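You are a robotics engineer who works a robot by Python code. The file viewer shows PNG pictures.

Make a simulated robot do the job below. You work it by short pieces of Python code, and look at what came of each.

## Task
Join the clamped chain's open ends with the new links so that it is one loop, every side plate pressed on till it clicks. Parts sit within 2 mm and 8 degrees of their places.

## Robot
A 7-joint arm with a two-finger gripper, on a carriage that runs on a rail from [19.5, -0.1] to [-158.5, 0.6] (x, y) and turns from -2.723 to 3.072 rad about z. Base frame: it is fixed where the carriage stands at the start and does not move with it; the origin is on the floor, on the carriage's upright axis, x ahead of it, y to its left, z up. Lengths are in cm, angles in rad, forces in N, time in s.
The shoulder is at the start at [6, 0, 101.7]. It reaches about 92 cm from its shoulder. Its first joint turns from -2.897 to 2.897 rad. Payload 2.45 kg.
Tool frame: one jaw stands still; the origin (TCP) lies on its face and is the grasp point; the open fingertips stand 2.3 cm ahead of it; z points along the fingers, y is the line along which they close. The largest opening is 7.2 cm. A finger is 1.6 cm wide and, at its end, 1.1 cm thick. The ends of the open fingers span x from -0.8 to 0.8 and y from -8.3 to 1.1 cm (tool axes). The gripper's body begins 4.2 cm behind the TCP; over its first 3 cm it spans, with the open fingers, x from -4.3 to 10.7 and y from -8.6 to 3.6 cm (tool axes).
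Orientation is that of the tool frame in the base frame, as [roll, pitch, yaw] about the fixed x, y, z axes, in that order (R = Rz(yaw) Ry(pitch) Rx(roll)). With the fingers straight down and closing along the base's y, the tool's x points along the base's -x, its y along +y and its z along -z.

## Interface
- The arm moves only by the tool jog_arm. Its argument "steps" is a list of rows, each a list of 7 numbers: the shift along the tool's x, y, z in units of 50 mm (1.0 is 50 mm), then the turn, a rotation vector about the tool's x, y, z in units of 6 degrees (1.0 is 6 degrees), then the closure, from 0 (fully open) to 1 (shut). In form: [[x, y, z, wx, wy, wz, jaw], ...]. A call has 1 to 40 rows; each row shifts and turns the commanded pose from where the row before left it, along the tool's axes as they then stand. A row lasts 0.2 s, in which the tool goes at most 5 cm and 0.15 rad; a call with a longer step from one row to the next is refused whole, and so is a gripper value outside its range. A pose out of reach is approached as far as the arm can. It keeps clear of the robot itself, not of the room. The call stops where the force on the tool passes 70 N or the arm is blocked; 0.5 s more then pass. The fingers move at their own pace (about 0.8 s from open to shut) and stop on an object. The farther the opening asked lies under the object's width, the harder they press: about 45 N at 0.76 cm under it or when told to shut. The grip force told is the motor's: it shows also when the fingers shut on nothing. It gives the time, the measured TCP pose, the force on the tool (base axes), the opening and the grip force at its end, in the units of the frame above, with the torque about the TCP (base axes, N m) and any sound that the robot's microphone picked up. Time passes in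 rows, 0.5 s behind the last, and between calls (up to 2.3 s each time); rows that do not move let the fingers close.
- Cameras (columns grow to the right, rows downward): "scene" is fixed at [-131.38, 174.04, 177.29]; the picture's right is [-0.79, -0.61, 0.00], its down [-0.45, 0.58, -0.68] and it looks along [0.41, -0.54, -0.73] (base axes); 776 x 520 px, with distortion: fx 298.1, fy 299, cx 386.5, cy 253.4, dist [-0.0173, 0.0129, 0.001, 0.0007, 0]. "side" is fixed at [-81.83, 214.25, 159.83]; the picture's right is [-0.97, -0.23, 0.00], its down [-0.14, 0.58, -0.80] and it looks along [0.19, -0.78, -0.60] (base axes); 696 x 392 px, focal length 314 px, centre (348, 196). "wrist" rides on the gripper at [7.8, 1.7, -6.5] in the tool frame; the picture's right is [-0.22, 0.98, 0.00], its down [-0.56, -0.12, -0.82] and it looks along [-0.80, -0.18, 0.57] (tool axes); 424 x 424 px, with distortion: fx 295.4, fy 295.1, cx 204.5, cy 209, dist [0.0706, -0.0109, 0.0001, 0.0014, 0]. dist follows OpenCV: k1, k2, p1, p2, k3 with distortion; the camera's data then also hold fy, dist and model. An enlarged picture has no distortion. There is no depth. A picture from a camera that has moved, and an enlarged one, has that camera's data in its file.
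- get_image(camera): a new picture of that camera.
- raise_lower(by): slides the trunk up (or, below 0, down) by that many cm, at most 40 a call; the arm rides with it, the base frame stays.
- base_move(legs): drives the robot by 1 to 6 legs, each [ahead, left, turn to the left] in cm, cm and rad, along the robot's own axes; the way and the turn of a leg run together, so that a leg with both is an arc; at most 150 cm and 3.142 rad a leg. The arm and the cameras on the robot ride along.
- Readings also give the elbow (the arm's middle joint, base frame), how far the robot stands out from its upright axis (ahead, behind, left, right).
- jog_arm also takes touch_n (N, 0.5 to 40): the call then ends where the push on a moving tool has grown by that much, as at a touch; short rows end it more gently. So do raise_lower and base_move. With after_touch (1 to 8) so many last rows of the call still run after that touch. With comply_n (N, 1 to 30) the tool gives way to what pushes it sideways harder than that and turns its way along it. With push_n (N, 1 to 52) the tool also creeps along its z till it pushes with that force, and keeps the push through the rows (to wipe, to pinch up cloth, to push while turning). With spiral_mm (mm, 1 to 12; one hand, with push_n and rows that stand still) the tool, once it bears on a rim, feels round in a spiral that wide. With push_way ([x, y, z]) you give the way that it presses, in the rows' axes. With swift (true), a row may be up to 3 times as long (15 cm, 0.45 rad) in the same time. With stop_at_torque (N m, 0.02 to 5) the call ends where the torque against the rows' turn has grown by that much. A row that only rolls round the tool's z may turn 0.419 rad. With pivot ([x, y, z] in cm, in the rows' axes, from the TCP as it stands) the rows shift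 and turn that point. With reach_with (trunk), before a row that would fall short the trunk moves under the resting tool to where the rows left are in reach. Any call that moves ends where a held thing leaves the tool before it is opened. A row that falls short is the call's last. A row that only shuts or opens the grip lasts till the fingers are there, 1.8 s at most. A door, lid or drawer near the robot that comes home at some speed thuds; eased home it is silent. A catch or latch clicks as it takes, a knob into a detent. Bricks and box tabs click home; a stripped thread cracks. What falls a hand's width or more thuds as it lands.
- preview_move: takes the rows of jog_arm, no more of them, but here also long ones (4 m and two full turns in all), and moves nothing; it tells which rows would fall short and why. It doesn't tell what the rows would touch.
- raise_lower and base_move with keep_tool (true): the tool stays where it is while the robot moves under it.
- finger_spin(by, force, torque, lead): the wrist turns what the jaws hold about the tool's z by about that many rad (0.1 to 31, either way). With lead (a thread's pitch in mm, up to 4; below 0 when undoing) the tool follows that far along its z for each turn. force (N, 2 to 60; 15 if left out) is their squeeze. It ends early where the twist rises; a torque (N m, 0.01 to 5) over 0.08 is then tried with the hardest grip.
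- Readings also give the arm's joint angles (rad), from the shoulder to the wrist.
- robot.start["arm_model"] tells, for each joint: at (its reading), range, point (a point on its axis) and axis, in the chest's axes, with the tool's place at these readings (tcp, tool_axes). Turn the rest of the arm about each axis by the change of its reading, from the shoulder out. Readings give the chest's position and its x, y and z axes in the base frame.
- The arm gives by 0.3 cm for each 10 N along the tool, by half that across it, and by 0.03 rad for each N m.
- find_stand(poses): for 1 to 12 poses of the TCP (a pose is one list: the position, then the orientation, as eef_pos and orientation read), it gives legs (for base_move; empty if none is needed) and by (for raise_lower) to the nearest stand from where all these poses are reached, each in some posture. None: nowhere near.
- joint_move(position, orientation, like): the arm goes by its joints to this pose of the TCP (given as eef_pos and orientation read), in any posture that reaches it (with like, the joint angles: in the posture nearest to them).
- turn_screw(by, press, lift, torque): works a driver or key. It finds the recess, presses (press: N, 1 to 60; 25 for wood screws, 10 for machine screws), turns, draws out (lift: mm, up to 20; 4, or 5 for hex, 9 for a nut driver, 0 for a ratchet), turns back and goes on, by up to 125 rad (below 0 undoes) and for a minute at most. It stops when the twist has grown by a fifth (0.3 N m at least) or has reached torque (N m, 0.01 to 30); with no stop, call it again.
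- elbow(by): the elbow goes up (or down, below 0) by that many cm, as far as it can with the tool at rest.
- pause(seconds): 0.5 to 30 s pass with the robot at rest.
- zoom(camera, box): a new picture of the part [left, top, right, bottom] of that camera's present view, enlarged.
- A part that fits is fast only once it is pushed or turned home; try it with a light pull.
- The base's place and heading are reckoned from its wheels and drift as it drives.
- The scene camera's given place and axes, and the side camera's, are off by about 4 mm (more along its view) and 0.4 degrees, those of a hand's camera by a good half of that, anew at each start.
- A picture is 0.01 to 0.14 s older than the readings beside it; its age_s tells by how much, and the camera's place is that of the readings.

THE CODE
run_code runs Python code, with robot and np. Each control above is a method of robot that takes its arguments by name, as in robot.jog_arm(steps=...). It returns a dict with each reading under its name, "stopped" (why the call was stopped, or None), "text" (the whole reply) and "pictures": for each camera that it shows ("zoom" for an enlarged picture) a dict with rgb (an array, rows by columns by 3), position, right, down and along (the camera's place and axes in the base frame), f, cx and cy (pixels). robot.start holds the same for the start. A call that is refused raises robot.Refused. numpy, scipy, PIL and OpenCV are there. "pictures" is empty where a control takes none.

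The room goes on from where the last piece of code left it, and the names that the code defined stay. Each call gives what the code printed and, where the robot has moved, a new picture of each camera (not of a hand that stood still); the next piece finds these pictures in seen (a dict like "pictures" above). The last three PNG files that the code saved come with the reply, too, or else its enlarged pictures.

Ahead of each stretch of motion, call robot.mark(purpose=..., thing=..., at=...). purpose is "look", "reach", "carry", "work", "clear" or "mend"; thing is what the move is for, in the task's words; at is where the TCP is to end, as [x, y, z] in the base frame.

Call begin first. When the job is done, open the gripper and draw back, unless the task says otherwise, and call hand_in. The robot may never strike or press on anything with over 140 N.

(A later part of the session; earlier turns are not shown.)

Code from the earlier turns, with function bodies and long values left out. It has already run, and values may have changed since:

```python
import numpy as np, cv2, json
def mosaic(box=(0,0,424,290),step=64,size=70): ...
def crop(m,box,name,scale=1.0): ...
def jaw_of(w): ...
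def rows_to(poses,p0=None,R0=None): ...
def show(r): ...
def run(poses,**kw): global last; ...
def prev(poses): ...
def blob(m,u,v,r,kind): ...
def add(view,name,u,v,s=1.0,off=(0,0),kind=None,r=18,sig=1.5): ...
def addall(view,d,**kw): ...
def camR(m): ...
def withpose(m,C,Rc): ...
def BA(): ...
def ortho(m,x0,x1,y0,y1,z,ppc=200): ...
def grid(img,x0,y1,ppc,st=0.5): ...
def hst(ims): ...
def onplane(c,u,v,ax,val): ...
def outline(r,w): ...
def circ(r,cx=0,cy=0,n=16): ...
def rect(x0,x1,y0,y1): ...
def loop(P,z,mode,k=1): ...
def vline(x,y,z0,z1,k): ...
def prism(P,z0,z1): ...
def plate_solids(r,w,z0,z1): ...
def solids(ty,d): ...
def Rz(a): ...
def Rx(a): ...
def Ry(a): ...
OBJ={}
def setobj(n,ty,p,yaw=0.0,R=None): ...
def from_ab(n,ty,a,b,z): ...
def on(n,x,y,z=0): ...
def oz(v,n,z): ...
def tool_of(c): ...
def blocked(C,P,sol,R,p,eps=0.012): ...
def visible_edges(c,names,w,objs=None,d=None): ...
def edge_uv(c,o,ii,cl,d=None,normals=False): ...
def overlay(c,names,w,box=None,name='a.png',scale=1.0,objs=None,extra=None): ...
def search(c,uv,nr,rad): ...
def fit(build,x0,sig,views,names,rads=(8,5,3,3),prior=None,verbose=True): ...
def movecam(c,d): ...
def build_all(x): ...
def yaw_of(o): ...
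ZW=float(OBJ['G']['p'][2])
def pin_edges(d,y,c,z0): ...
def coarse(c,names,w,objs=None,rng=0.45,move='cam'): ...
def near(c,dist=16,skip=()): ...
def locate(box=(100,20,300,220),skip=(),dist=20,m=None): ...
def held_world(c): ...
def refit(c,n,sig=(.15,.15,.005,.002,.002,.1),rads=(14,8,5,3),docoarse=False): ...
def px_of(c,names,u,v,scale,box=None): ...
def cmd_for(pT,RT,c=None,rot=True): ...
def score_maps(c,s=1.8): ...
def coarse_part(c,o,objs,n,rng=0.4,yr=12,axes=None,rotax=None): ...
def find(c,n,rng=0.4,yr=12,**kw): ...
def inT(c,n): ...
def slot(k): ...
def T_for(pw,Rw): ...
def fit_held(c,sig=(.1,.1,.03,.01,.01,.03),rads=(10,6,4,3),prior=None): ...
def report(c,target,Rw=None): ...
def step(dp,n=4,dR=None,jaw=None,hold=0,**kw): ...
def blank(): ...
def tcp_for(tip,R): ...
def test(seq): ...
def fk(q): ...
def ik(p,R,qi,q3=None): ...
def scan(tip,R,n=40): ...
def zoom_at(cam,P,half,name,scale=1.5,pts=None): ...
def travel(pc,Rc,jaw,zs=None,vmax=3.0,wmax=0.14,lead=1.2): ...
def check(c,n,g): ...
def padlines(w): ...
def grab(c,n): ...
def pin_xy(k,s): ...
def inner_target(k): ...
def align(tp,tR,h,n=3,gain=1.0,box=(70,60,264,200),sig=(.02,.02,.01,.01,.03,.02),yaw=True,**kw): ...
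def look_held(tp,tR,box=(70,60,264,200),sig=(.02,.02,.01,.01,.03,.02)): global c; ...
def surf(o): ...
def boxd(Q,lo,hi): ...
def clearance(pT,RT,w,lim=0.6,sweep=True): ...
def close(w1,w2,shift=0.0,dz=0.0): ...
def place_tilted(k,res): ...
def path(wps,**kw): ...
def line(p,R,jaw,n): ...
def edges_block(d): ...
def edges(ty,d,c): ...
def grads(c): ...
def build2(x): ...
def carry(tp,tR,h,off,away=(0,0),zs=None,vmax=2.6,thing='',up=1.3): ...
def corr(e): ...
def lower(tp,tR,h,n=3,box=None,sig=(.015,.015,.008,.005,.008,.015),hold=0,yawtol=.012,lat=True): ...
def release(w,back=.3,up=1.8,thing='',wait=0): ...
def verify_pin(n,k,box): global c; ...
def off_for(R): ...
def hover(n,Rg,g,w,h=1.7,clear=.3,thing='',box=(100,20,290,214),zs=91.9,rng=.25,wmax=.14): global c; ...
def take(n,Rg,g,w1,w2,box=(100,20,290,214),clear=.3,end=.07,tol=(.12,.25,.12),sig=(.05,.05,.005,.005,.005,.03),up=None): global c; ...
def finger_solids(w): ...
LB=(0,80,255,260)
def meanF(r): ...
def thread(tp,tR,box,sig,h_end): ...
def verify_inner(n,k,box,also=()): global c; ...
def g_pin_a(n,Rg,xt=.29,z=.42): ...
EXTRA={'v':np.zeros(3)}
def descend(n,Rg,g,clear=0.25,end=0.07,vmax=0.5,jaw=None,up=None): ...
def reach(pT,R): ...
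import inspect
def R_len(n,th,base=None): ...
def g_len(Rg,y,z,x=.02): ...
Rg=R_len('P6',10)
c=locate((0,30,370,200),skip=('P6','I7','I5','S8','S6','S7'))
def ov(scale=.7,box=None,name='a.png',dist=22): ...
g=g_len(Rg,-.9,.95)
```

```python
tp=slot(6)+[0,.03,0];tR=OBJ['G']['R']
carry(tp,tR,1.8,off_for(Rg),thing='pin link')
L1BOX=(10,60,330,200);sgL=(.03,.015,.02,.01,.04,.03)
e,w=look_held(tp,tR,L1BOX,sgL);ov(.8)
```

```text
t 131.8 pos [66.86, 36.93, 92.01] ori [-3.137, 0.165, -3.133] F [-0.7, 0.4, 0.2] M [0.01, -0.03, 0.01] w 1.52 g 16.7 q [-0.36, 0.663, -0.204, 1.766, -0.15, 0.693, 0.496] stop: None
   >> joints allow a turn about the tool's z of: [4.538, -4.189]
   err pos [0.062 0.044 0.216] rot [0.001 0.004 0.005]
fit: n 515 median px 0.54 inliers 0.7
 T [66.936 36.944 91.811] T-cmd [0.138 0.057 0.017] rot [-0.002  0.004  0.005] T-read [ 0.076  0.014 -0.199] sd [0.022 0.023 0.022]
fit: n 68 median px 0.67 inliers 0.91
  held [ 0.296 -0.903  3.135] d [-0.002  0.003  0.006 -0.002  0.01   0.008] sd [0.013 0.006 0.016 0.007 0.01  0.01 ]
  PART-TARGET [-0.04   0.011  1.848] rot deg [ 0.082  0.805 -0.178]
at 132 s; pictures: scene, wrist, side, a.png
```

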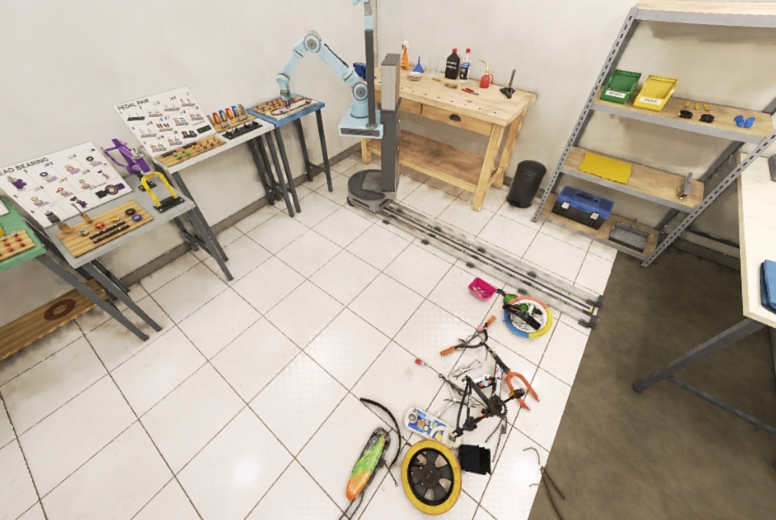

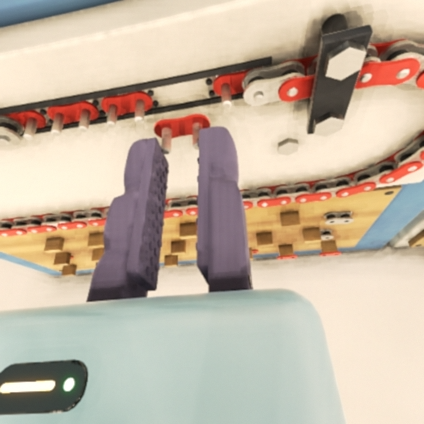

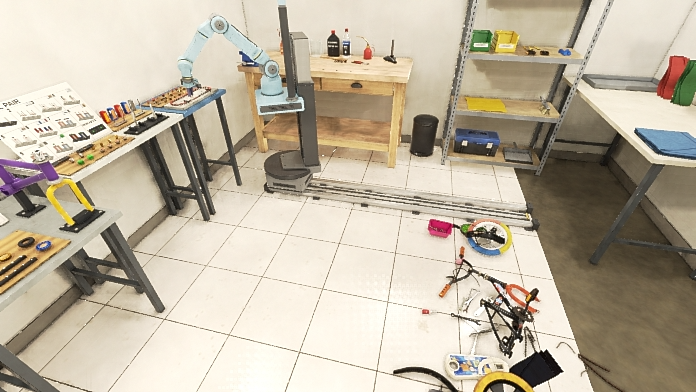

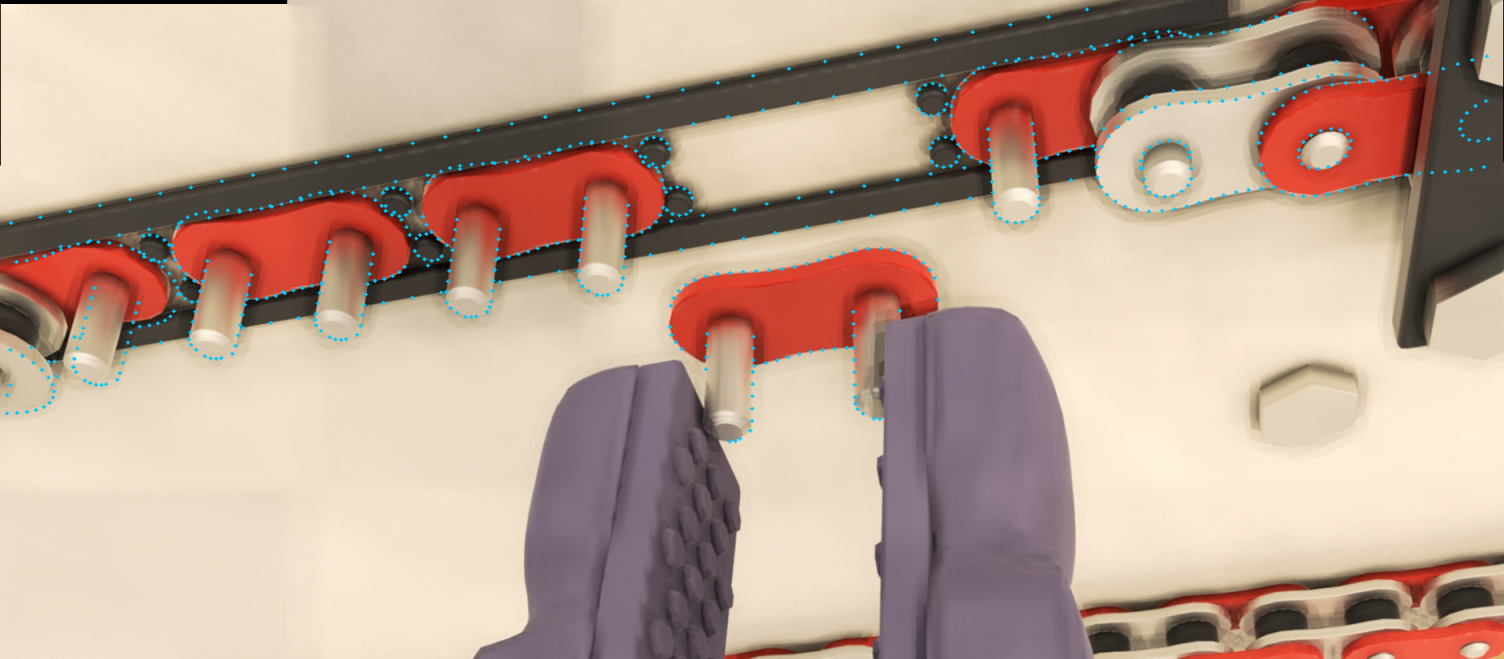

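```python
for n in('P3','P5','P4'): refit(c,n,sig=(.08,.08,.003,.002,.002,.05),rads=(12,8,5,3))
refit(c,'I4',sig=(.06,.04,.003,.002,.002,.03),rads=(12,8,5,3))
e,w=lower(tp,tR,.34,n=5,box=L1BOX,sig=(.015,.01,.008,.005,.01,.02),hold=2)
ov(1.0,(600,500,1700,1200))
```

```text
fit: n 30 median px 0.65 inliers 0.49
  P3 [67.207 28.324 86.828] yaw -0.45 up [ 0. -0.  1.] moved [-0.016 -0.033  0.   ] sd [0.021 0.012 0.003 0.002 0.002 0.036]
fit: n 70 median px 0.37 inliers 0.72
  P5 [67.159 30.923 86.829] yaw -1.77 up [-0.  0.  1.] moved [ 0.001 -0.002  0.   ] sd [0.006 0.006 0.003 0.002 0.002 0.007]
fit: n 78 median px 0.31 inliers 0.84
  P4 [67.193 33.498 86.828] yaw -0.59 up [-0. -0.  1.] moved [-0. -0.  0.] sd [0.006 0.005 0.003 0.002 0.002 0.008]
fit: n 11 median px 0.8 inliers 0.5
  I4 [67.211 27.072 86.978] yaw 0.33 up [0. 0. 1.] moved [-0.027  0.006 -0.   ] sd [0.026 0.015 0.003 0.002 0.002 0.029]
  PART-TARGET [-0.04   0.011  1.848] rot deg [ 0.082  0.805 -0.178]
t 133.2 pos [66.76, 36.98, 90.25] ori [-3.137, 0.167, -3.133] F [0.2, 0.2, 2.5] M [0.02, 0.0, 0.0] w 1.52 g 16.8 q [-0.356, 0.688, -0.201, 1.775, -0.136, 0.651, 0.508] stop: None
   >> mean force: [0.55, 0.03, 2.88]
   >> joints allow a turn about the tool's z of: [4.363, -4.189]
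   err pos [-0.057  0.099 -0.036] rot [0.001 0.002 0.005]
fit: n 444 median px 0.64 inliers 0.65
 T [66.94  36.978 90.282] T-cmd [ 0.124  0.097 -0.004] rot [-0.001  0.005  0.004] T-read [ 0.18  -0.002  0.032] sd [0.021 0.022 0.023]
fit: n 65 median px 0.52 inliers 0.87
  held [ 0.302 -0.903  3.136] d [ 0.006 -0.     0.001  0.     0.001 -0.002] sd [0.007 0.005 0.007 0.005 0.008 0.008]
  PART-TARGET [-0.043  0.046  0.317] rot deg [ 0.081  0.86  -0.102]
at 133 s; pictures: scene, wrist, side, a.png
```

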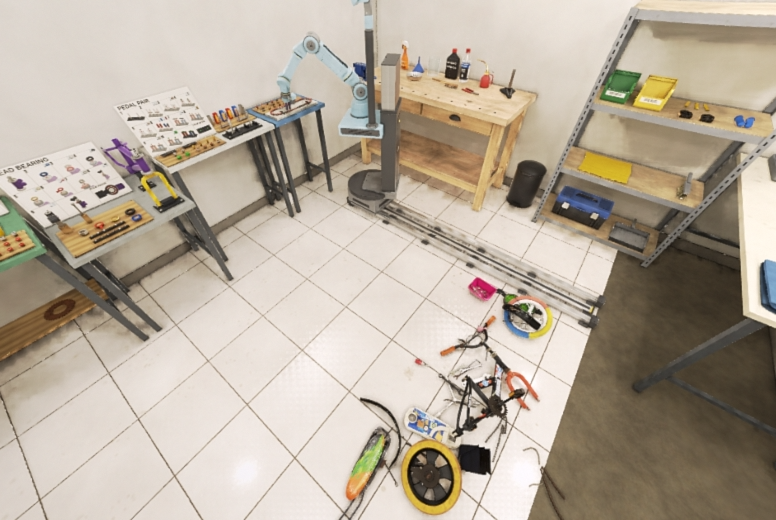

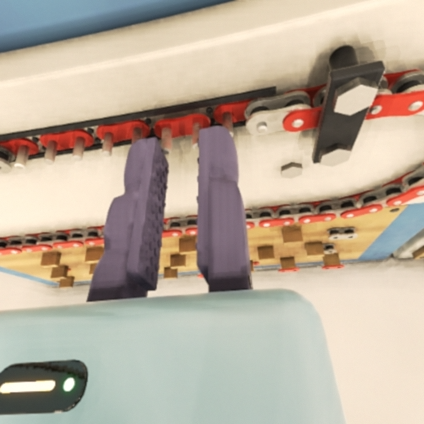

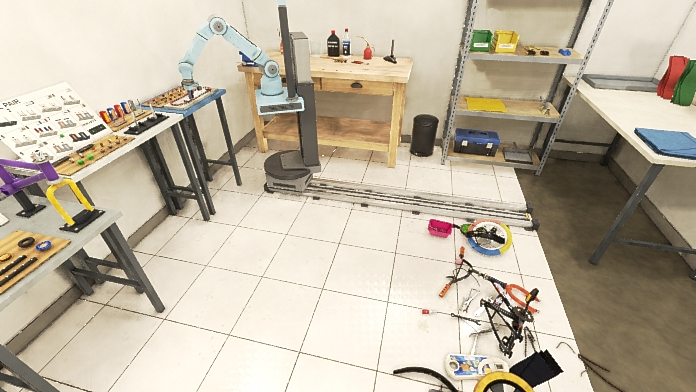

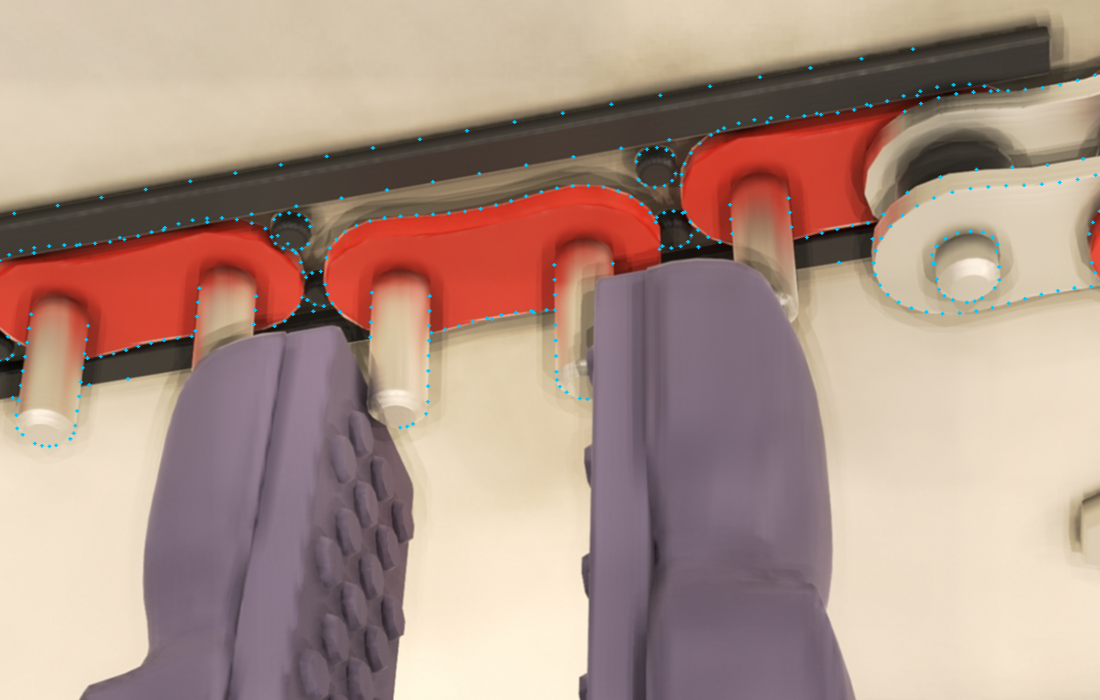

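```python
r=step([.025,-.03,.09],n=2,hold=2)
e,w=look_held(tp,tR,L1BOX,(.01,.008,.006,.005,.008,.015));blank()
```

```text
t 134.1 pos [66.75, 36.97, 90.25] ori [-3.136, 0.165, -3.133] F [0.4, -0.3, 0.6] M [0.01, 0.0, -0.01] w 1.52 g 17.0 q [-0.356, 0.688, -0.201, 1.775, -0.136, 0.654, 0.508] stop: None
   >> mean force: [-0.27, -0.08, 0.21]
   >> joints allow a turn about the tool's z of: [4.363, -4.189]
   err pos [-0.092  0.119 -0.126] rot [-0.     0.004  0.005]
fit: n 442 median px 0.65 inliers 0.65
 T [66.932 36.977 90.283] T-cmd [ 0.091  0.126 -0.093] rot [-0.003  0.005  0.004] T-read [0.182 0.007 0.033] sd [0.021 0.022 0.023]
fit: n 65 median px 0.55 inliers 0.9
  held [ 0.303 -0.903  3.136] d [ 0.    -0.    -0.     0.     0.    -0.001] sd [0.005 0.004 0.005 0.004 0.007 0.008]
  PART-TARGET [-0.054  0.041  0.319] rot deg [-0.007  0.916 -0.07 ]
at 134 s; pictures: scene, wrist, side, a.png
```

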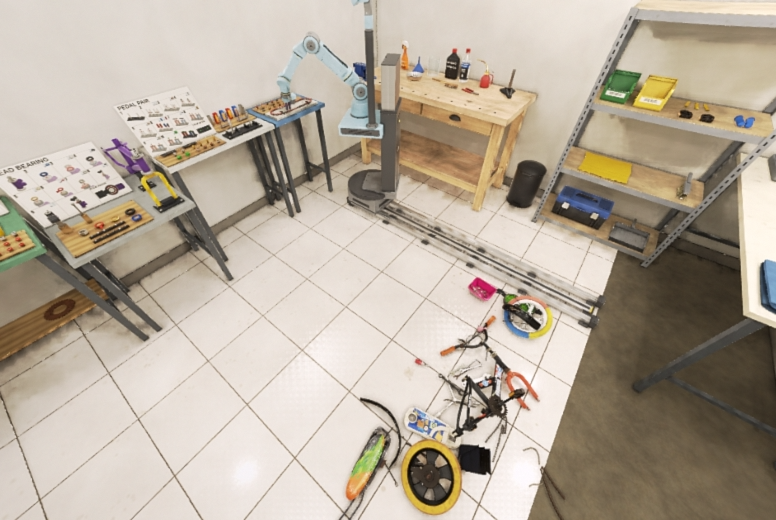

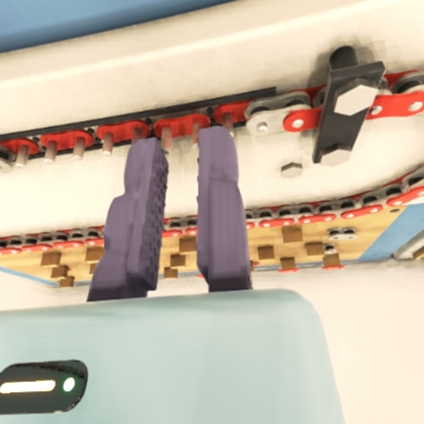

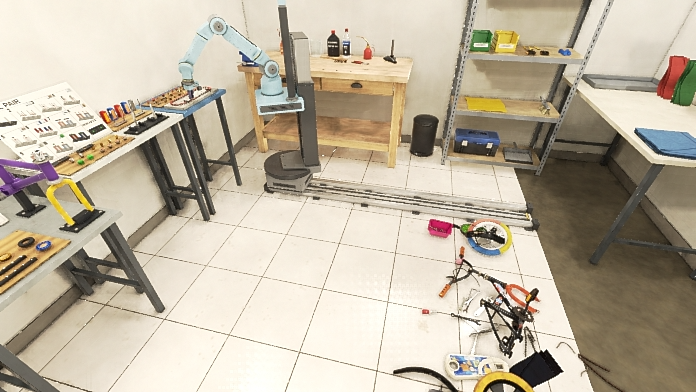

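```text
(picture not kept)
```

```python
r=step([.03,-.035,.04],n=2,hold=1)
e,w=look_held(tp,tR,L1BOX,(.01,.008,.006,.005,.008,.015));blank()
```

```text
t 134.8 pos [66.74, 36.8, 90.56] ori [-3.137, 0.165, -3.133] F [-0.4, 0.1, 0.5] M [-0.02, 0.0, -0.02] w 1.52 g 17.0 q [-0.354, 0.686, -0.201, 1.775, -0.138, 0.656, 0.504] stop: None
   >> joints allow a turn about the tool's z of: [4.538, -4.189]
   err pos [-0.132 -0.016  0.144] rot [0.001 0.004 0.005]
fit: n 458 median px 0.63 inliers 0.66
 T [67.018 36.865 90.388] T-cmd [ 0.146  0.049 -0.028] rot [-0.003  0.004  0.004] T-read [ 0.278  0.065 -0.172] sd [0.021 0.021 0.022]
fit: n 65 median px 0.64 inliers 0.86
  held [ 0.302 -0.904  3.136] d [-0.    -0.    -0.     0.     0.    -0.002] sd [0.005 0.004 0.005 0.005 0.007 0.008]
  PART-TARGET [ 0.035 -0.072  0.425] rot deg [-0.046  0.853  0.006]
at 135 s; pictures: scene, wrist, side, a.png
```

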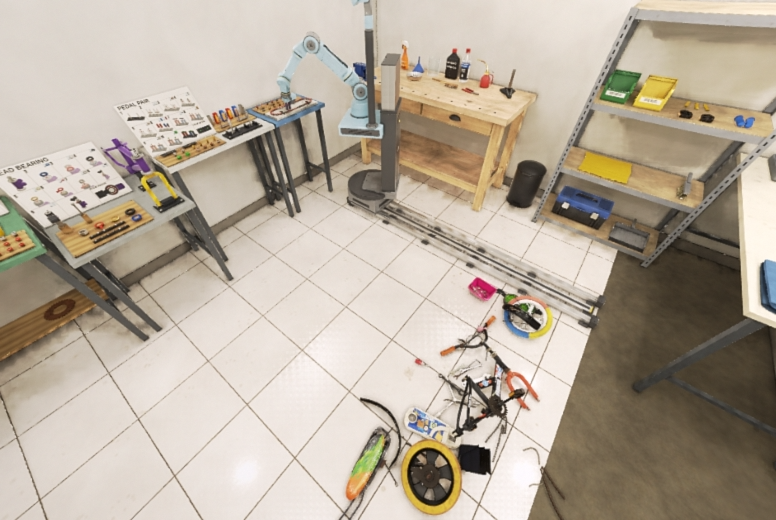

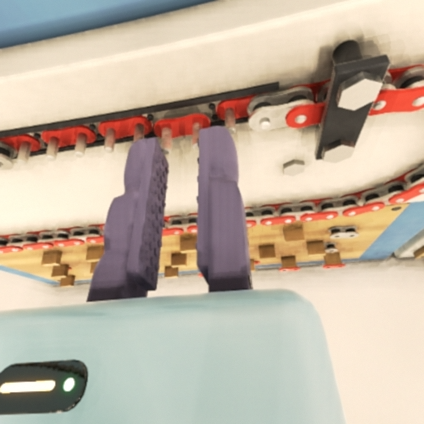

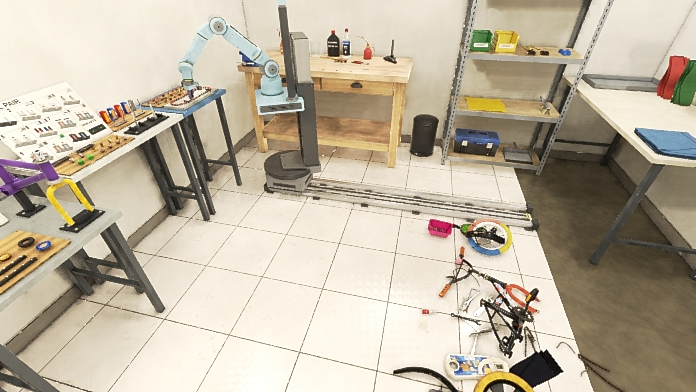

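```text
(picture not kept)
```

```python
r=step([-.008,.02,-.06],n=2,hold=1)
e,w=look_held(tp,tR,L1BOX,(.01,.008,.006,.005,.008,.015));blank()
```

```text
t 135.7 pos [66.71, 36.84, 90.51] ori [-3.136, 0.165, -3.133] F [0.1, 0.4, 0.6] M [0.0, -0.03, 0.04] w 1.52 g 17.0 q [-0.354, 0.688, -0.201, 1.775, -0.138, 0.654, 0.504] stop: None
   >> joints allow a turn about the tool's z of: [4.363, -4.189]
   err pos [-0.154  0.004  0.154] rot [-0.     0.004  0.005]
fit: n 454 median px 0.66 inliers 0.66
 T [66.986 36.914 90.325] T-cmd [ 0.123  0.078 -0.031] rot [-0.003  0.004  0.004] T-read [ 0.276  0.074 -0.185] sd [0.02  0.022 0.022]
fit: n 65 median px 0.68 inliers 0.89
  held [ 0.302 -0.904  3.135] d [ 0.    -0.    -0.     0.     0.    -0.001] sd [0.005 0.004 0.005 0.004 0.007 0.008]
  PART-TARGET [ 0.002 -0.025  0.362] rot deg [-0.085  0.881  0.025]
at 136 s; pictures: scene, wrist, side, a.png
```

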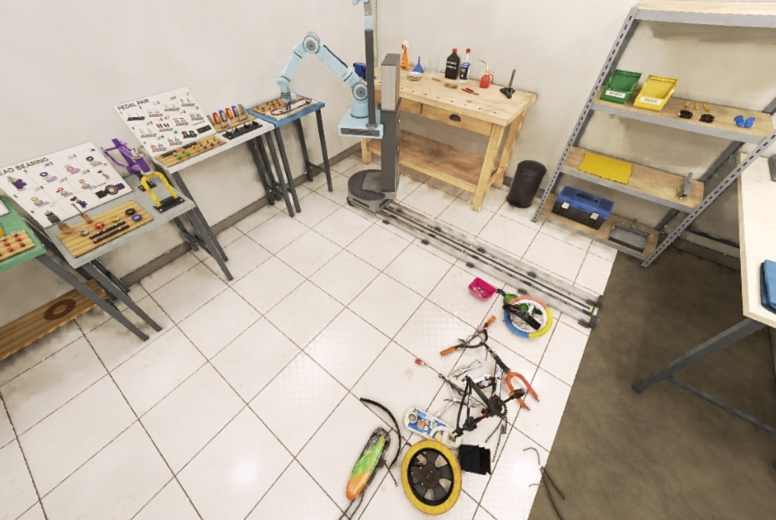

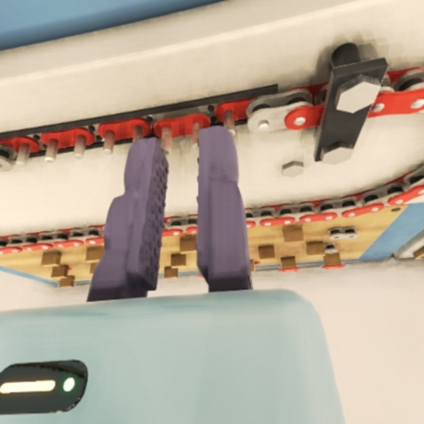

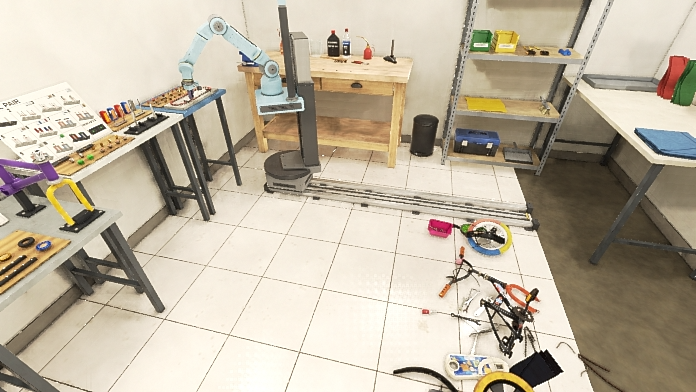

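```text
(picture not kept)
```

```python
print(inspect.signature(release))
release(2.6,.2,1.7,'pin link')
verify_pin('P6',6,L1BOX);ov(.8)
```

```text
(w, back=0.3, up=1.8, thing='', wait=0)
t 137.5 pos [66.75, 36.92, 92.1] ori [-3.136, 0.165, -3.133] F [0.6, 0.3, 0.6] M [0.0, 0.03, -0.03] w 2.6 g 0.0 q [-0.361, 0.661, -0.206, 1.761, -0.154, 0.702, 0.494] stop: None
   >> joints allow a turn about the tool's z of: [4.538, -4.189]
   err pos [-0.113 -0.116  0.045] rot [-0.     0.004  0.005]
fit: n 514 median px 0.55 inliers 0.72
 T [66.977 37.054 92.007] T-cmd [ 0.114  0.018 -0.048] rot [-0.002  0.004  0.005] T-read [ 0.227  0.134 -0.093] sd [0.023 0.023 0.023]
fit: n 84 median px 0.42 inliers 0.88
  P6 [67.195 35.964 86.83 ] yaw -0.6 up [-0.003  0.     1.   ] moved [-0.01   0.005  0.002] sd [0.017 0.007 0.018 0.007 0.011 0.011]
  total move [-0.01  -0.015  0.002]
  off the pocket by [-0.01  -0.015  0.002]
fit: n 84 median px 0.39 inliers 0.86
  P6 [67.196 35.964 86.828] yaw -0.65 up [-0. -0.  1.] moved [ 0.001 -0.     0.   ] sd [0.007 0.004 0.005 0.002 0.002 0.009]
at 138 s; pictures: scene, wrist, side, a.png
```

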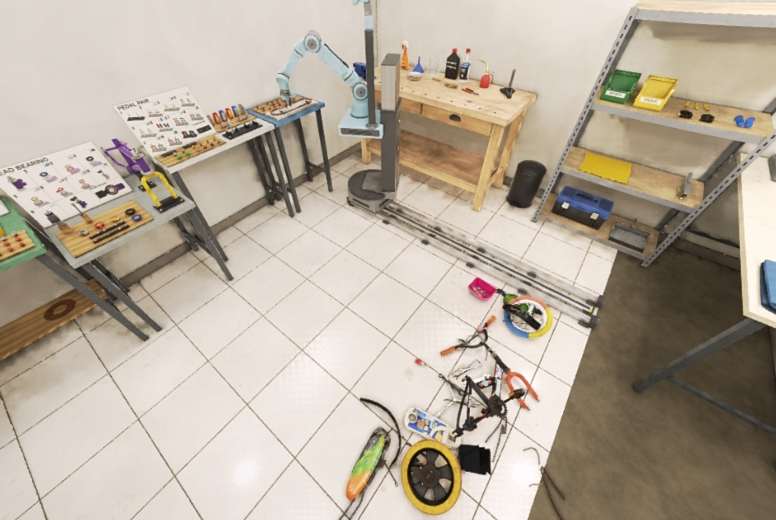

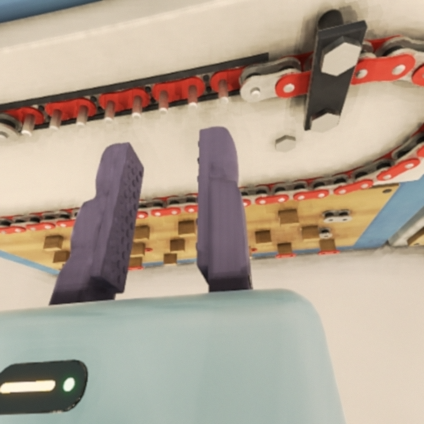

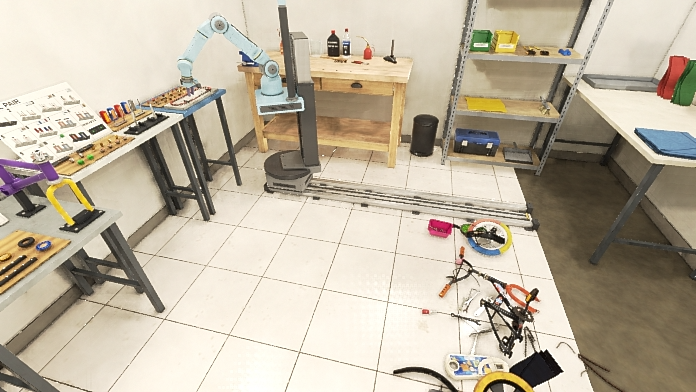

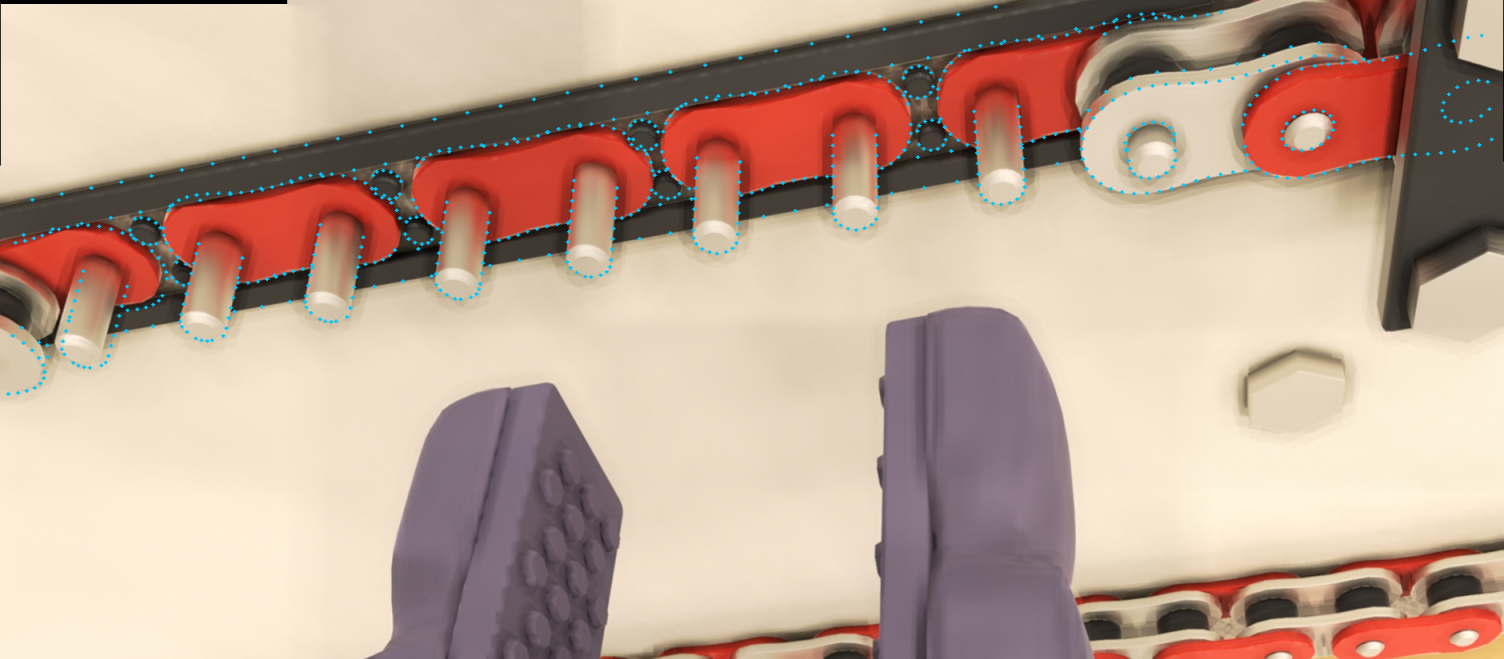

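```python
c=locate((0,60,330,200),skip=('P3','I4','P1','I1'))
find(c,'P3',rng=.15,yr=6,sig=(.08,.08,.02,.03,.03,.05))
find(c,'I4',rng=.15,yr=6,sig=(.08,.08,.01,.01,.01,.05))
for k in range(7): print(k,end=' ');inner_target(k)
ov(2.0,(0,640,600,1000))
```

```text
fit: n 569 median px 0.54 inliers 0.77
 T [66.975 37.055 92.005] T-cmd [ 0.112  0.019 -0.05 ] rot [-0.003  0.004  0.005] T-read [ 0.225  0.135 -0.095] sd [0.022 0.023 0.023]
fit: n 42 median px 0.91 inliers 0.54
  P3 [67.186 28.215 86.828] yaw -4.12 up [ 0.003 -0.014  1.   ] moved [-0.01   0.002 -0.   ] sd [0.022 0.027 0.019 0.02  0.018 0.027]
  total move [-0.02  -0.108 -0.   ]
fit: n 20 median px 0.37 inliers 0.76
  I4 [67.228 27.074 86.978] yaw 6.08 up [-0.  0.  1.] moved [ 0.007 -0.008  0.   ] sd [0.028 0.022 0.01  0.009 0.01  0.039]
  total move [0.017 0.002 0.   ]
0   pin spacing 1.241
1   pin spacing 1.277
2   pin spacing 1.153
3   pin spacing 1.443
4   pin spacing 1.305
5   pin spacing 1.196
6   pin spacing 1.286
at 138 s; pictures: a.png
```

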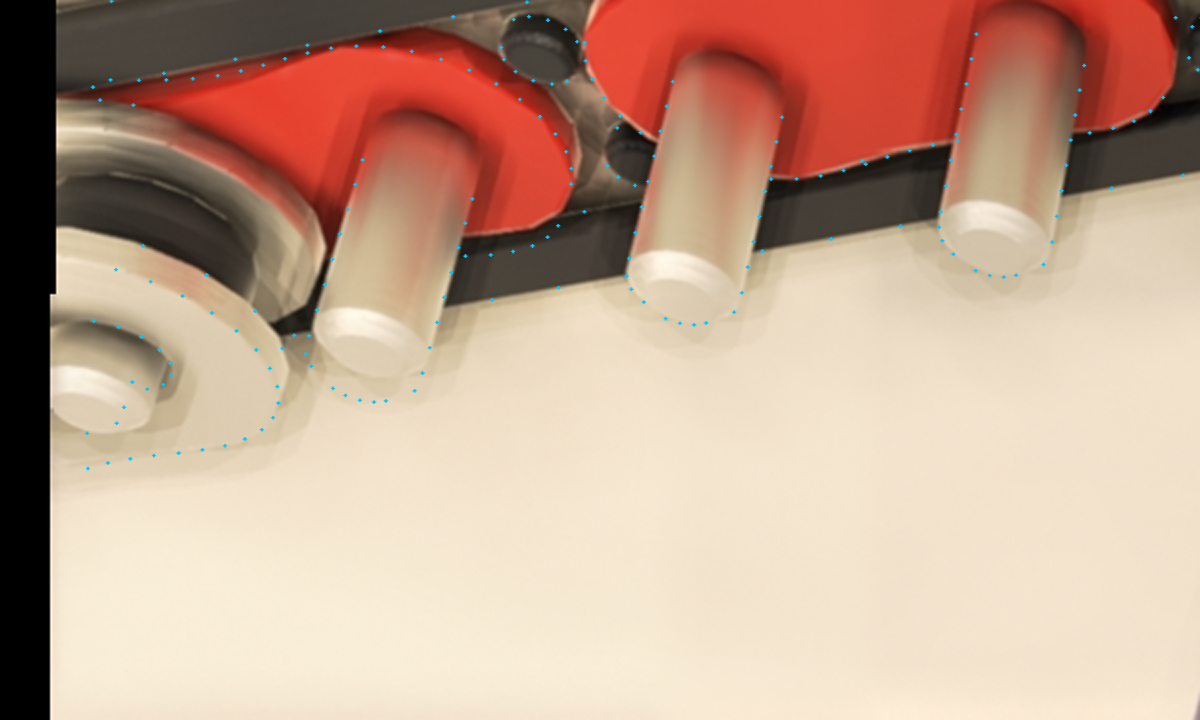

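```python
setobj('P3','pin',[67.12,28.33,ZW],0.0);setobj('I4','inner',[67.16,27.06,ZW+.15],np.radians(3))
refit(c,'P3',sig=(.06,.06,.003,.002,.002,.03),rads=(8,5,3));refit(c,'I4',sig=(.06,.04,.003,.002,.002,.03),rads=(8,5,3))
for k in range(7): print(k,end=' ');inner_target(k)
print(slot(3),slot(4))
ov(2.0,(0,640,600,1000))
```

```text
fit: n 49 median px 0.41 inliers 0.84
  P3 [67.147 28.318 86.828] yaw 1.12 up [-0. -0.  1.] moved [ 0.027 -0.012  0.   ] sd [0.007 0.009 0.003 0.002 0.002 0.009]
fit: n 20 median px 0.38 inliers 0.71
  I4 [67.189 27.07  86.978] yaw 2.7 up [0. 0. 1.] moved [0.029 0.01  0.   ] sd [0.021 0.01  0.003 0.002 0.002 0.028]
0   pin spacing 1.241
1   pin spacing 1.277
2   pin spacing 1.252
3   pin spacing 1.336
4   pin spacing 1.305
5   pin spacing 1.196
6   pin spacing 1.286
[67.177 28.36  86.828] [67.186 30.9   86.828]
at 138 s; pictures: a.png
```

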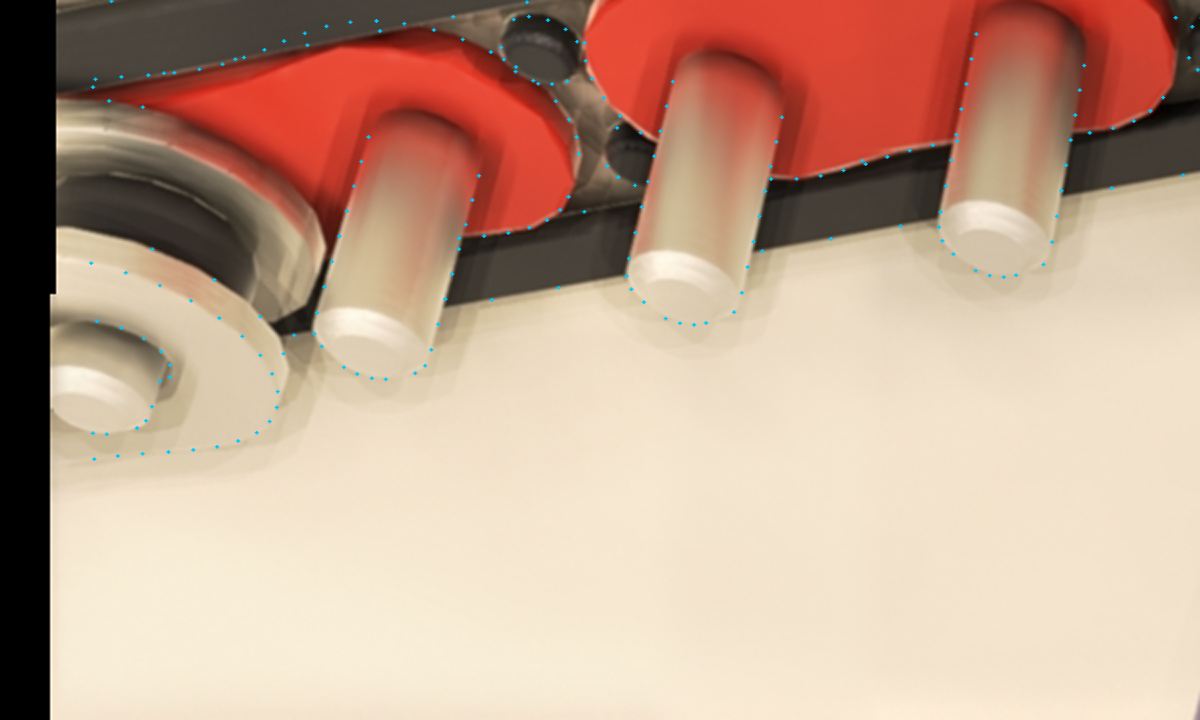

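```python
PLAN={'I5':(8,.33),'I6':(12,.02),'I7':(20,.35),'I2':(0,.15)}
for n,(th,x) in PLAN.items():
    Rg=R_len(n,th);g=g_len(Rg,-1.3,.55,x);pT=OBJ[n]['p']-Rg@(g+[0,-.3,0])
    print(n,th,reach(pT,Rg),reach(pT+[0,0,1.7],Rg),clearance(pT,Rg,3.2))
n='I5';th,x=PLAN[n];Rg=R_len(n,th);g=g_len(Rg,-1.3,.55,x)
hover(n,Rg,g,3.2,h=1.7,clear=.33,thing='inner link',box=L1BOX)
ov(.8);check(c,n,g)
```

```text
I5 8 71.78 71.92 [('b5', 'mov', 0.17), ('I5', 'fix', 0.32), ('I5', 'mov', 0.44)]
I6 12 72.47 72.6 [('I6', 'fix', 0.32), ('I6', 'mov', 0.44)]
I7 20 73.03 73.15 [('b7', 'mov', -0.2), ('I7', 'fix', 0.32), ('I7', 'mov', 0.44)]
I2 0 68.4 68.54 [('I2', 'fix', 0.32), ('I2', 'mov', 0.44)]
clearance [('b5', 'mov', 0.17), ('I5', 'fix', 0.35), ('I5', 'mov', 0.41)]
t 140.0 pos [89.89, 36.68, 90.32] ori [-3.141, 0.143, 2.958] F [0.3, 0.6, 0.3] M [-0.02, 0.0, 0.0] w 3.24 g 0.0 q [-0.063, 1.21, -0.23, 0.625, -0.276, 1.433, 0.225] stop: None
   >> joints allow a turn about the tool's z of: [2.967, -3.316]
   err pos [-0.088  0.158 -0.009] rot [-0.001 -0.003  0.008]
fit: n 265 median px 0.66 inliers 0.77
 T [90.13  36.633 90.23 ] T-cmd [ 0.151  0.111 -0.099] rot [-0.007  0.004  0.007] T-read [ 0.24  -0.047 -0.09 ] sd [0.013 0.014 0.014]
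fit: n 109 median px 0.51 inliers 0.94
  I5 [89.868 34.983 85.82 ] yaw -11.06 up [0. 0. 1.] moved [-0.012 -0.006  0.   ] sd [0.006 0.005 0.005 0.002 0.002 0.007]
  total move [-0.002  0.004  0.   ]
  in tool [ 0.556 -1.638  4.387] minus grip [ 0.15  -0.338  1.643]
at 140 s; pictures: scene, wrist, side, a.png
```

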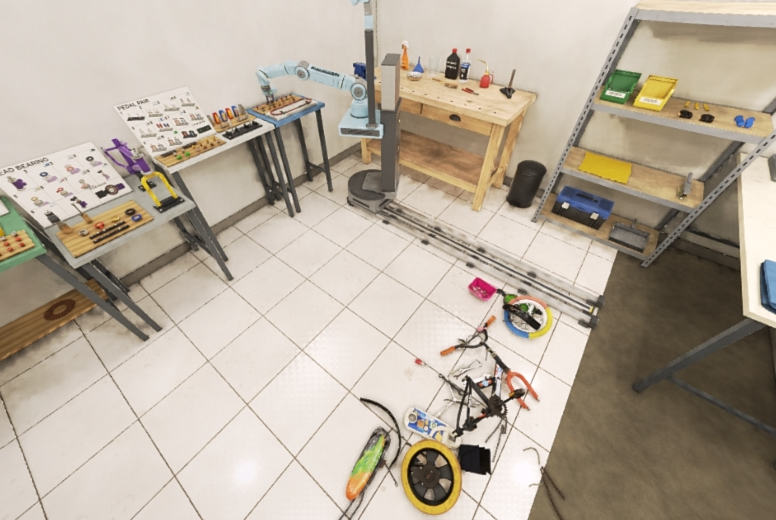

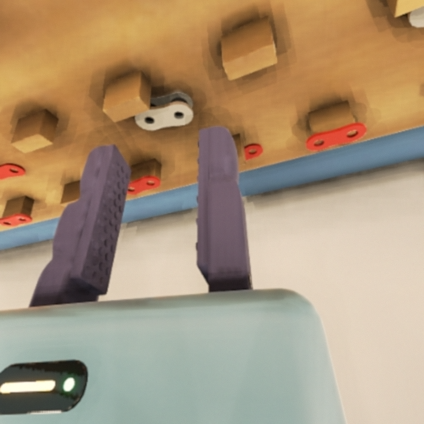

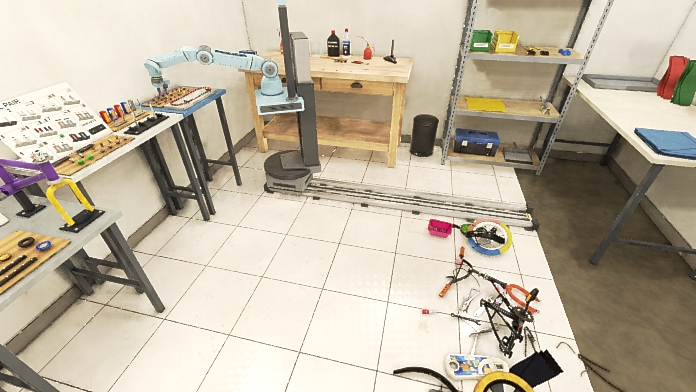

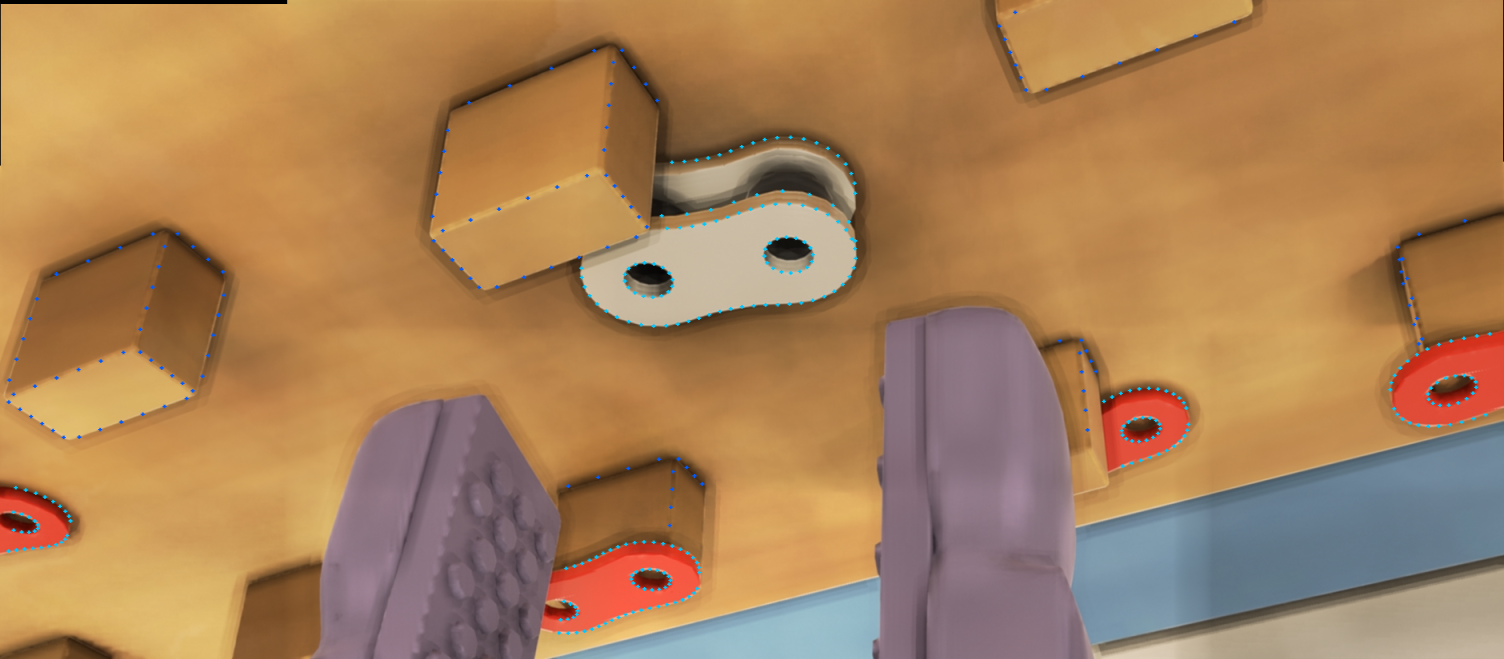

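```python
pT=OBJ[n]['p']-Rg@(g+[0,-.05,0]);print([clearance(pT,Rg,w_) for w_ in(3.2,2.8,2.44)])
EXTRA['v']=np.array([.08,0,0])
take(n,Rg,g,2.8,2.05,box=L1BOX,clear=.3,end=.07,tol=(.2,.25,.1))
ov(1.0,(500,500,1500,1200))
```

```text
[[('b5', 'mov', 0.26), ('I5', 'fix', 0.07)], [('b5', 'mov', 0.17), ('I5', 'fix', 0.07), ('I5', 'mov', 0.29)], [('b5', 'mov', 0.17), ('I5', 'fix', 0.07), ('I5', 'mov', -0.07)]]
t 141.8 pos [89.99, 36.3, 88.85] ori [-3.141, 0.143, 2.958] F [-0.5, -0.1, -0.2] M [-0.02, 0.02, -0.03] w 3.24 g 0.1 q [-0.059, 1.22, -0.225, 0.651, -0.262, 1.384, 0.239] stop: None
   >> joints allow a turn about the tool's z of: [2.967, -3.491]
   err pos [-0.023  0.059  0.157] rot [-0.001 -0.003  0.008]
fit: n 183 median px 0.81 inliers 0.69
 T [90.187 36.394 88.603] T-cmd [ 0.174  0.154 -0.089] rot [-0.005  0.003  0.007] T-read [ 0.197  0.094 -0.247] sd [0.01  0.009 0.013]
fit: n 103 median px 0.51 inliers 0.9
  I5 [89.871 34.98  85.82 ] yaw -11.01 up [0.    0.001 1.   ] moved [-0.007  0.007  0.   ] sd [0.006 0.005 0.005 0.002 0.002 0.007]
  total move [ 0.003 -0.003  0.   ]
  in tool [ 0.433 -1.431  2.759] minus grip [ 0.026 -0.131  0.014]
t 143.0 pos [89.98, 36.3, 88.9] ori [-3.141, 0.143, 2.96] F [0.0, -0.3, 0.2] M [0.03, 0.0, 0.0] w 2.34 g 14.1 q [-0.059, 1.218, -0.225, 0.651, -0.262, 1.384, 0.239] stop: None
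   >> mean force: [-0.02, -0.1, -0.01]
   >> joints allow a turn about the tool's z of: [2.967, -3.491]
   err pos [-0.033  0.059  0.207] rot [-0.001 -0.003  0.01 ]
fit: n 185 median px 0.77 inliers 0.72
 T [90.176 36.403 88.653] T-cmd [ 0.163  0.162 -0.04 ] rot [-0.005  0.003  0.008] T-read [ 0.196  0.103 -0.247] sd [0.01  0.009 0.013]
fit: n 93 median px 0.57 inliers 0.89
  I5 [89.913 35.093 85.82 ] yaw -11.37 up [-0.     0.001  1.   ] moved [0.021 0.003 0.001] sd [0.007 0.007 0.005 0.005 0.004 0.008]
  in tool [ 0.407 -1.32   2.811] minus grip [ 0.001 -0.02   0.066]
at 143 s; pictures: scene, wrist, side, a.png
```

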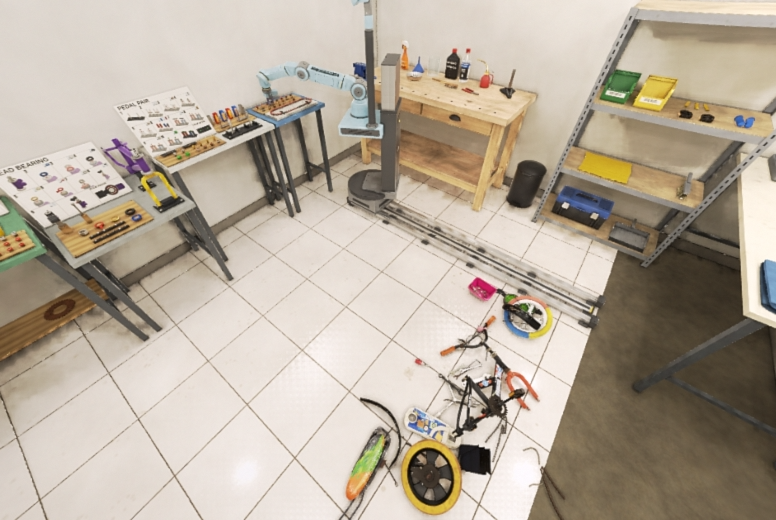

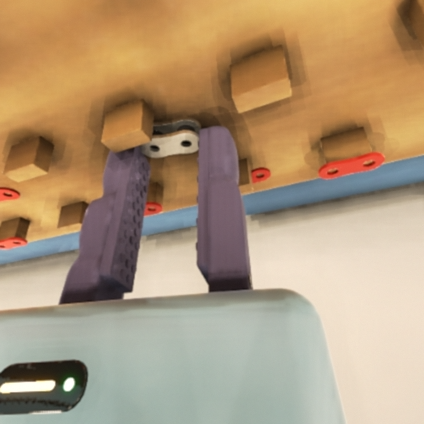

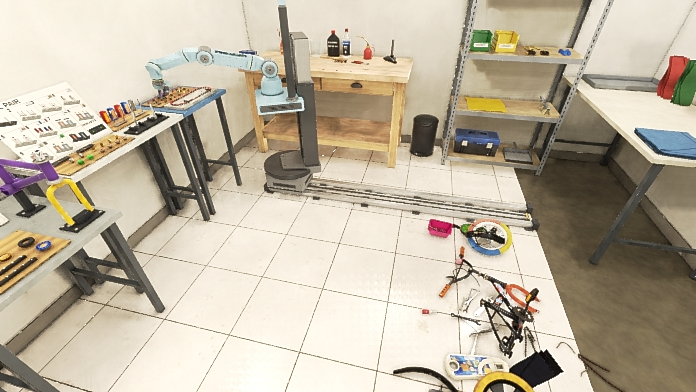

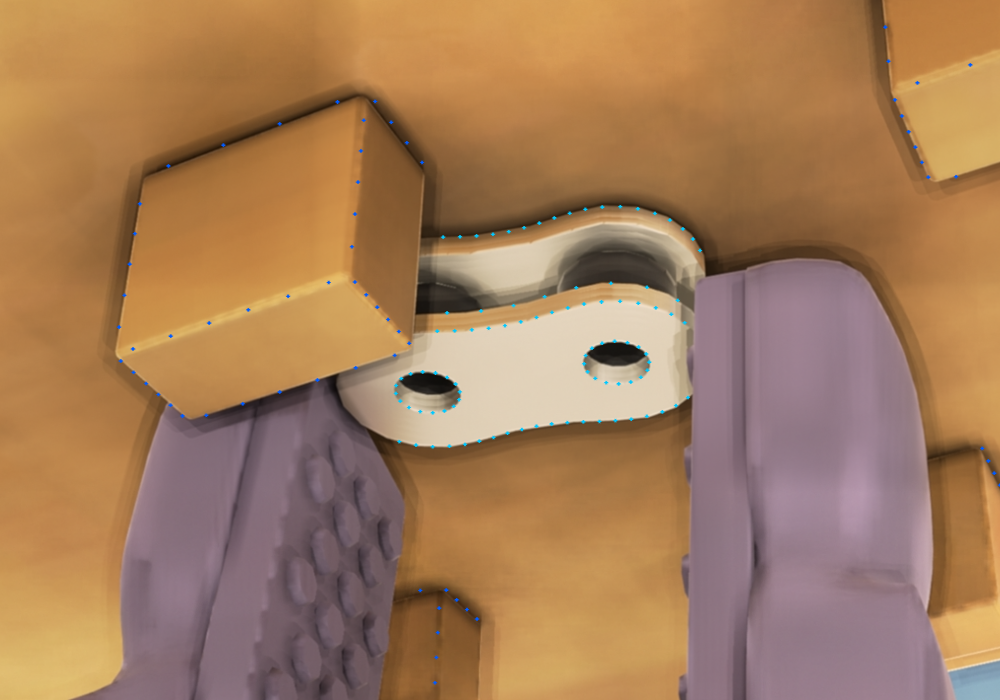

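```python
OFFL1=np.array([.125,.06,-.02])
tp,tR=inner_target(4)
carry(tp,tR,1.06+.65,OFFL1,away=(.15,0),thing='inner link')
sgI=(.03,.015,.02,.01,.04,.03)
e,w=look_held(tp,tR,L1BOX,sgI);ov(.8)
```

```text
pin spacing 1.305
t 146.1 pos [66.98, 33.41, 91.53] ori [-3.14, 0.139, -3.13] F [-0.3, 0.3, 0.4] M [-0.01, 0.0, 0.0] w 2.34 g 14.3 q [-0.272, 0.634, -0.164, 1.834, -0.147, 0.66, 0.447] stop: None
   >> joints allow a turn about the tool's z of: [4.538, -4.189]
   err pos [-0.086 -0.076 -0.011] rot [ 0.004 -0.002  0.003]
fit: n 668 median px 0.64 inliers 0.72
 T [67.154 33.469 91.42 ] T-cmd [ 0.088 -0.017 -0.122] rot [-0.001 -0.001  0.001] T-read [ 0.174  0.059 -0.11 ] sd [0.021 0.018 0.021]
fit: n 94 median px 0.78 inliers 0.86
  held [ 0.415 -1.318  2.809] d [ 0.007  0.002 -0.001 -0.001  0.004 -0.001] sd [0.013 0.008 0.015 0.008 0.009 0.008]
  PART-TARGET [-0.04  -0.077  1.61 ] rot deg [-0.019  0.17   0.116]
at 146 s; pictures: scene, wrist, side, a.png
```

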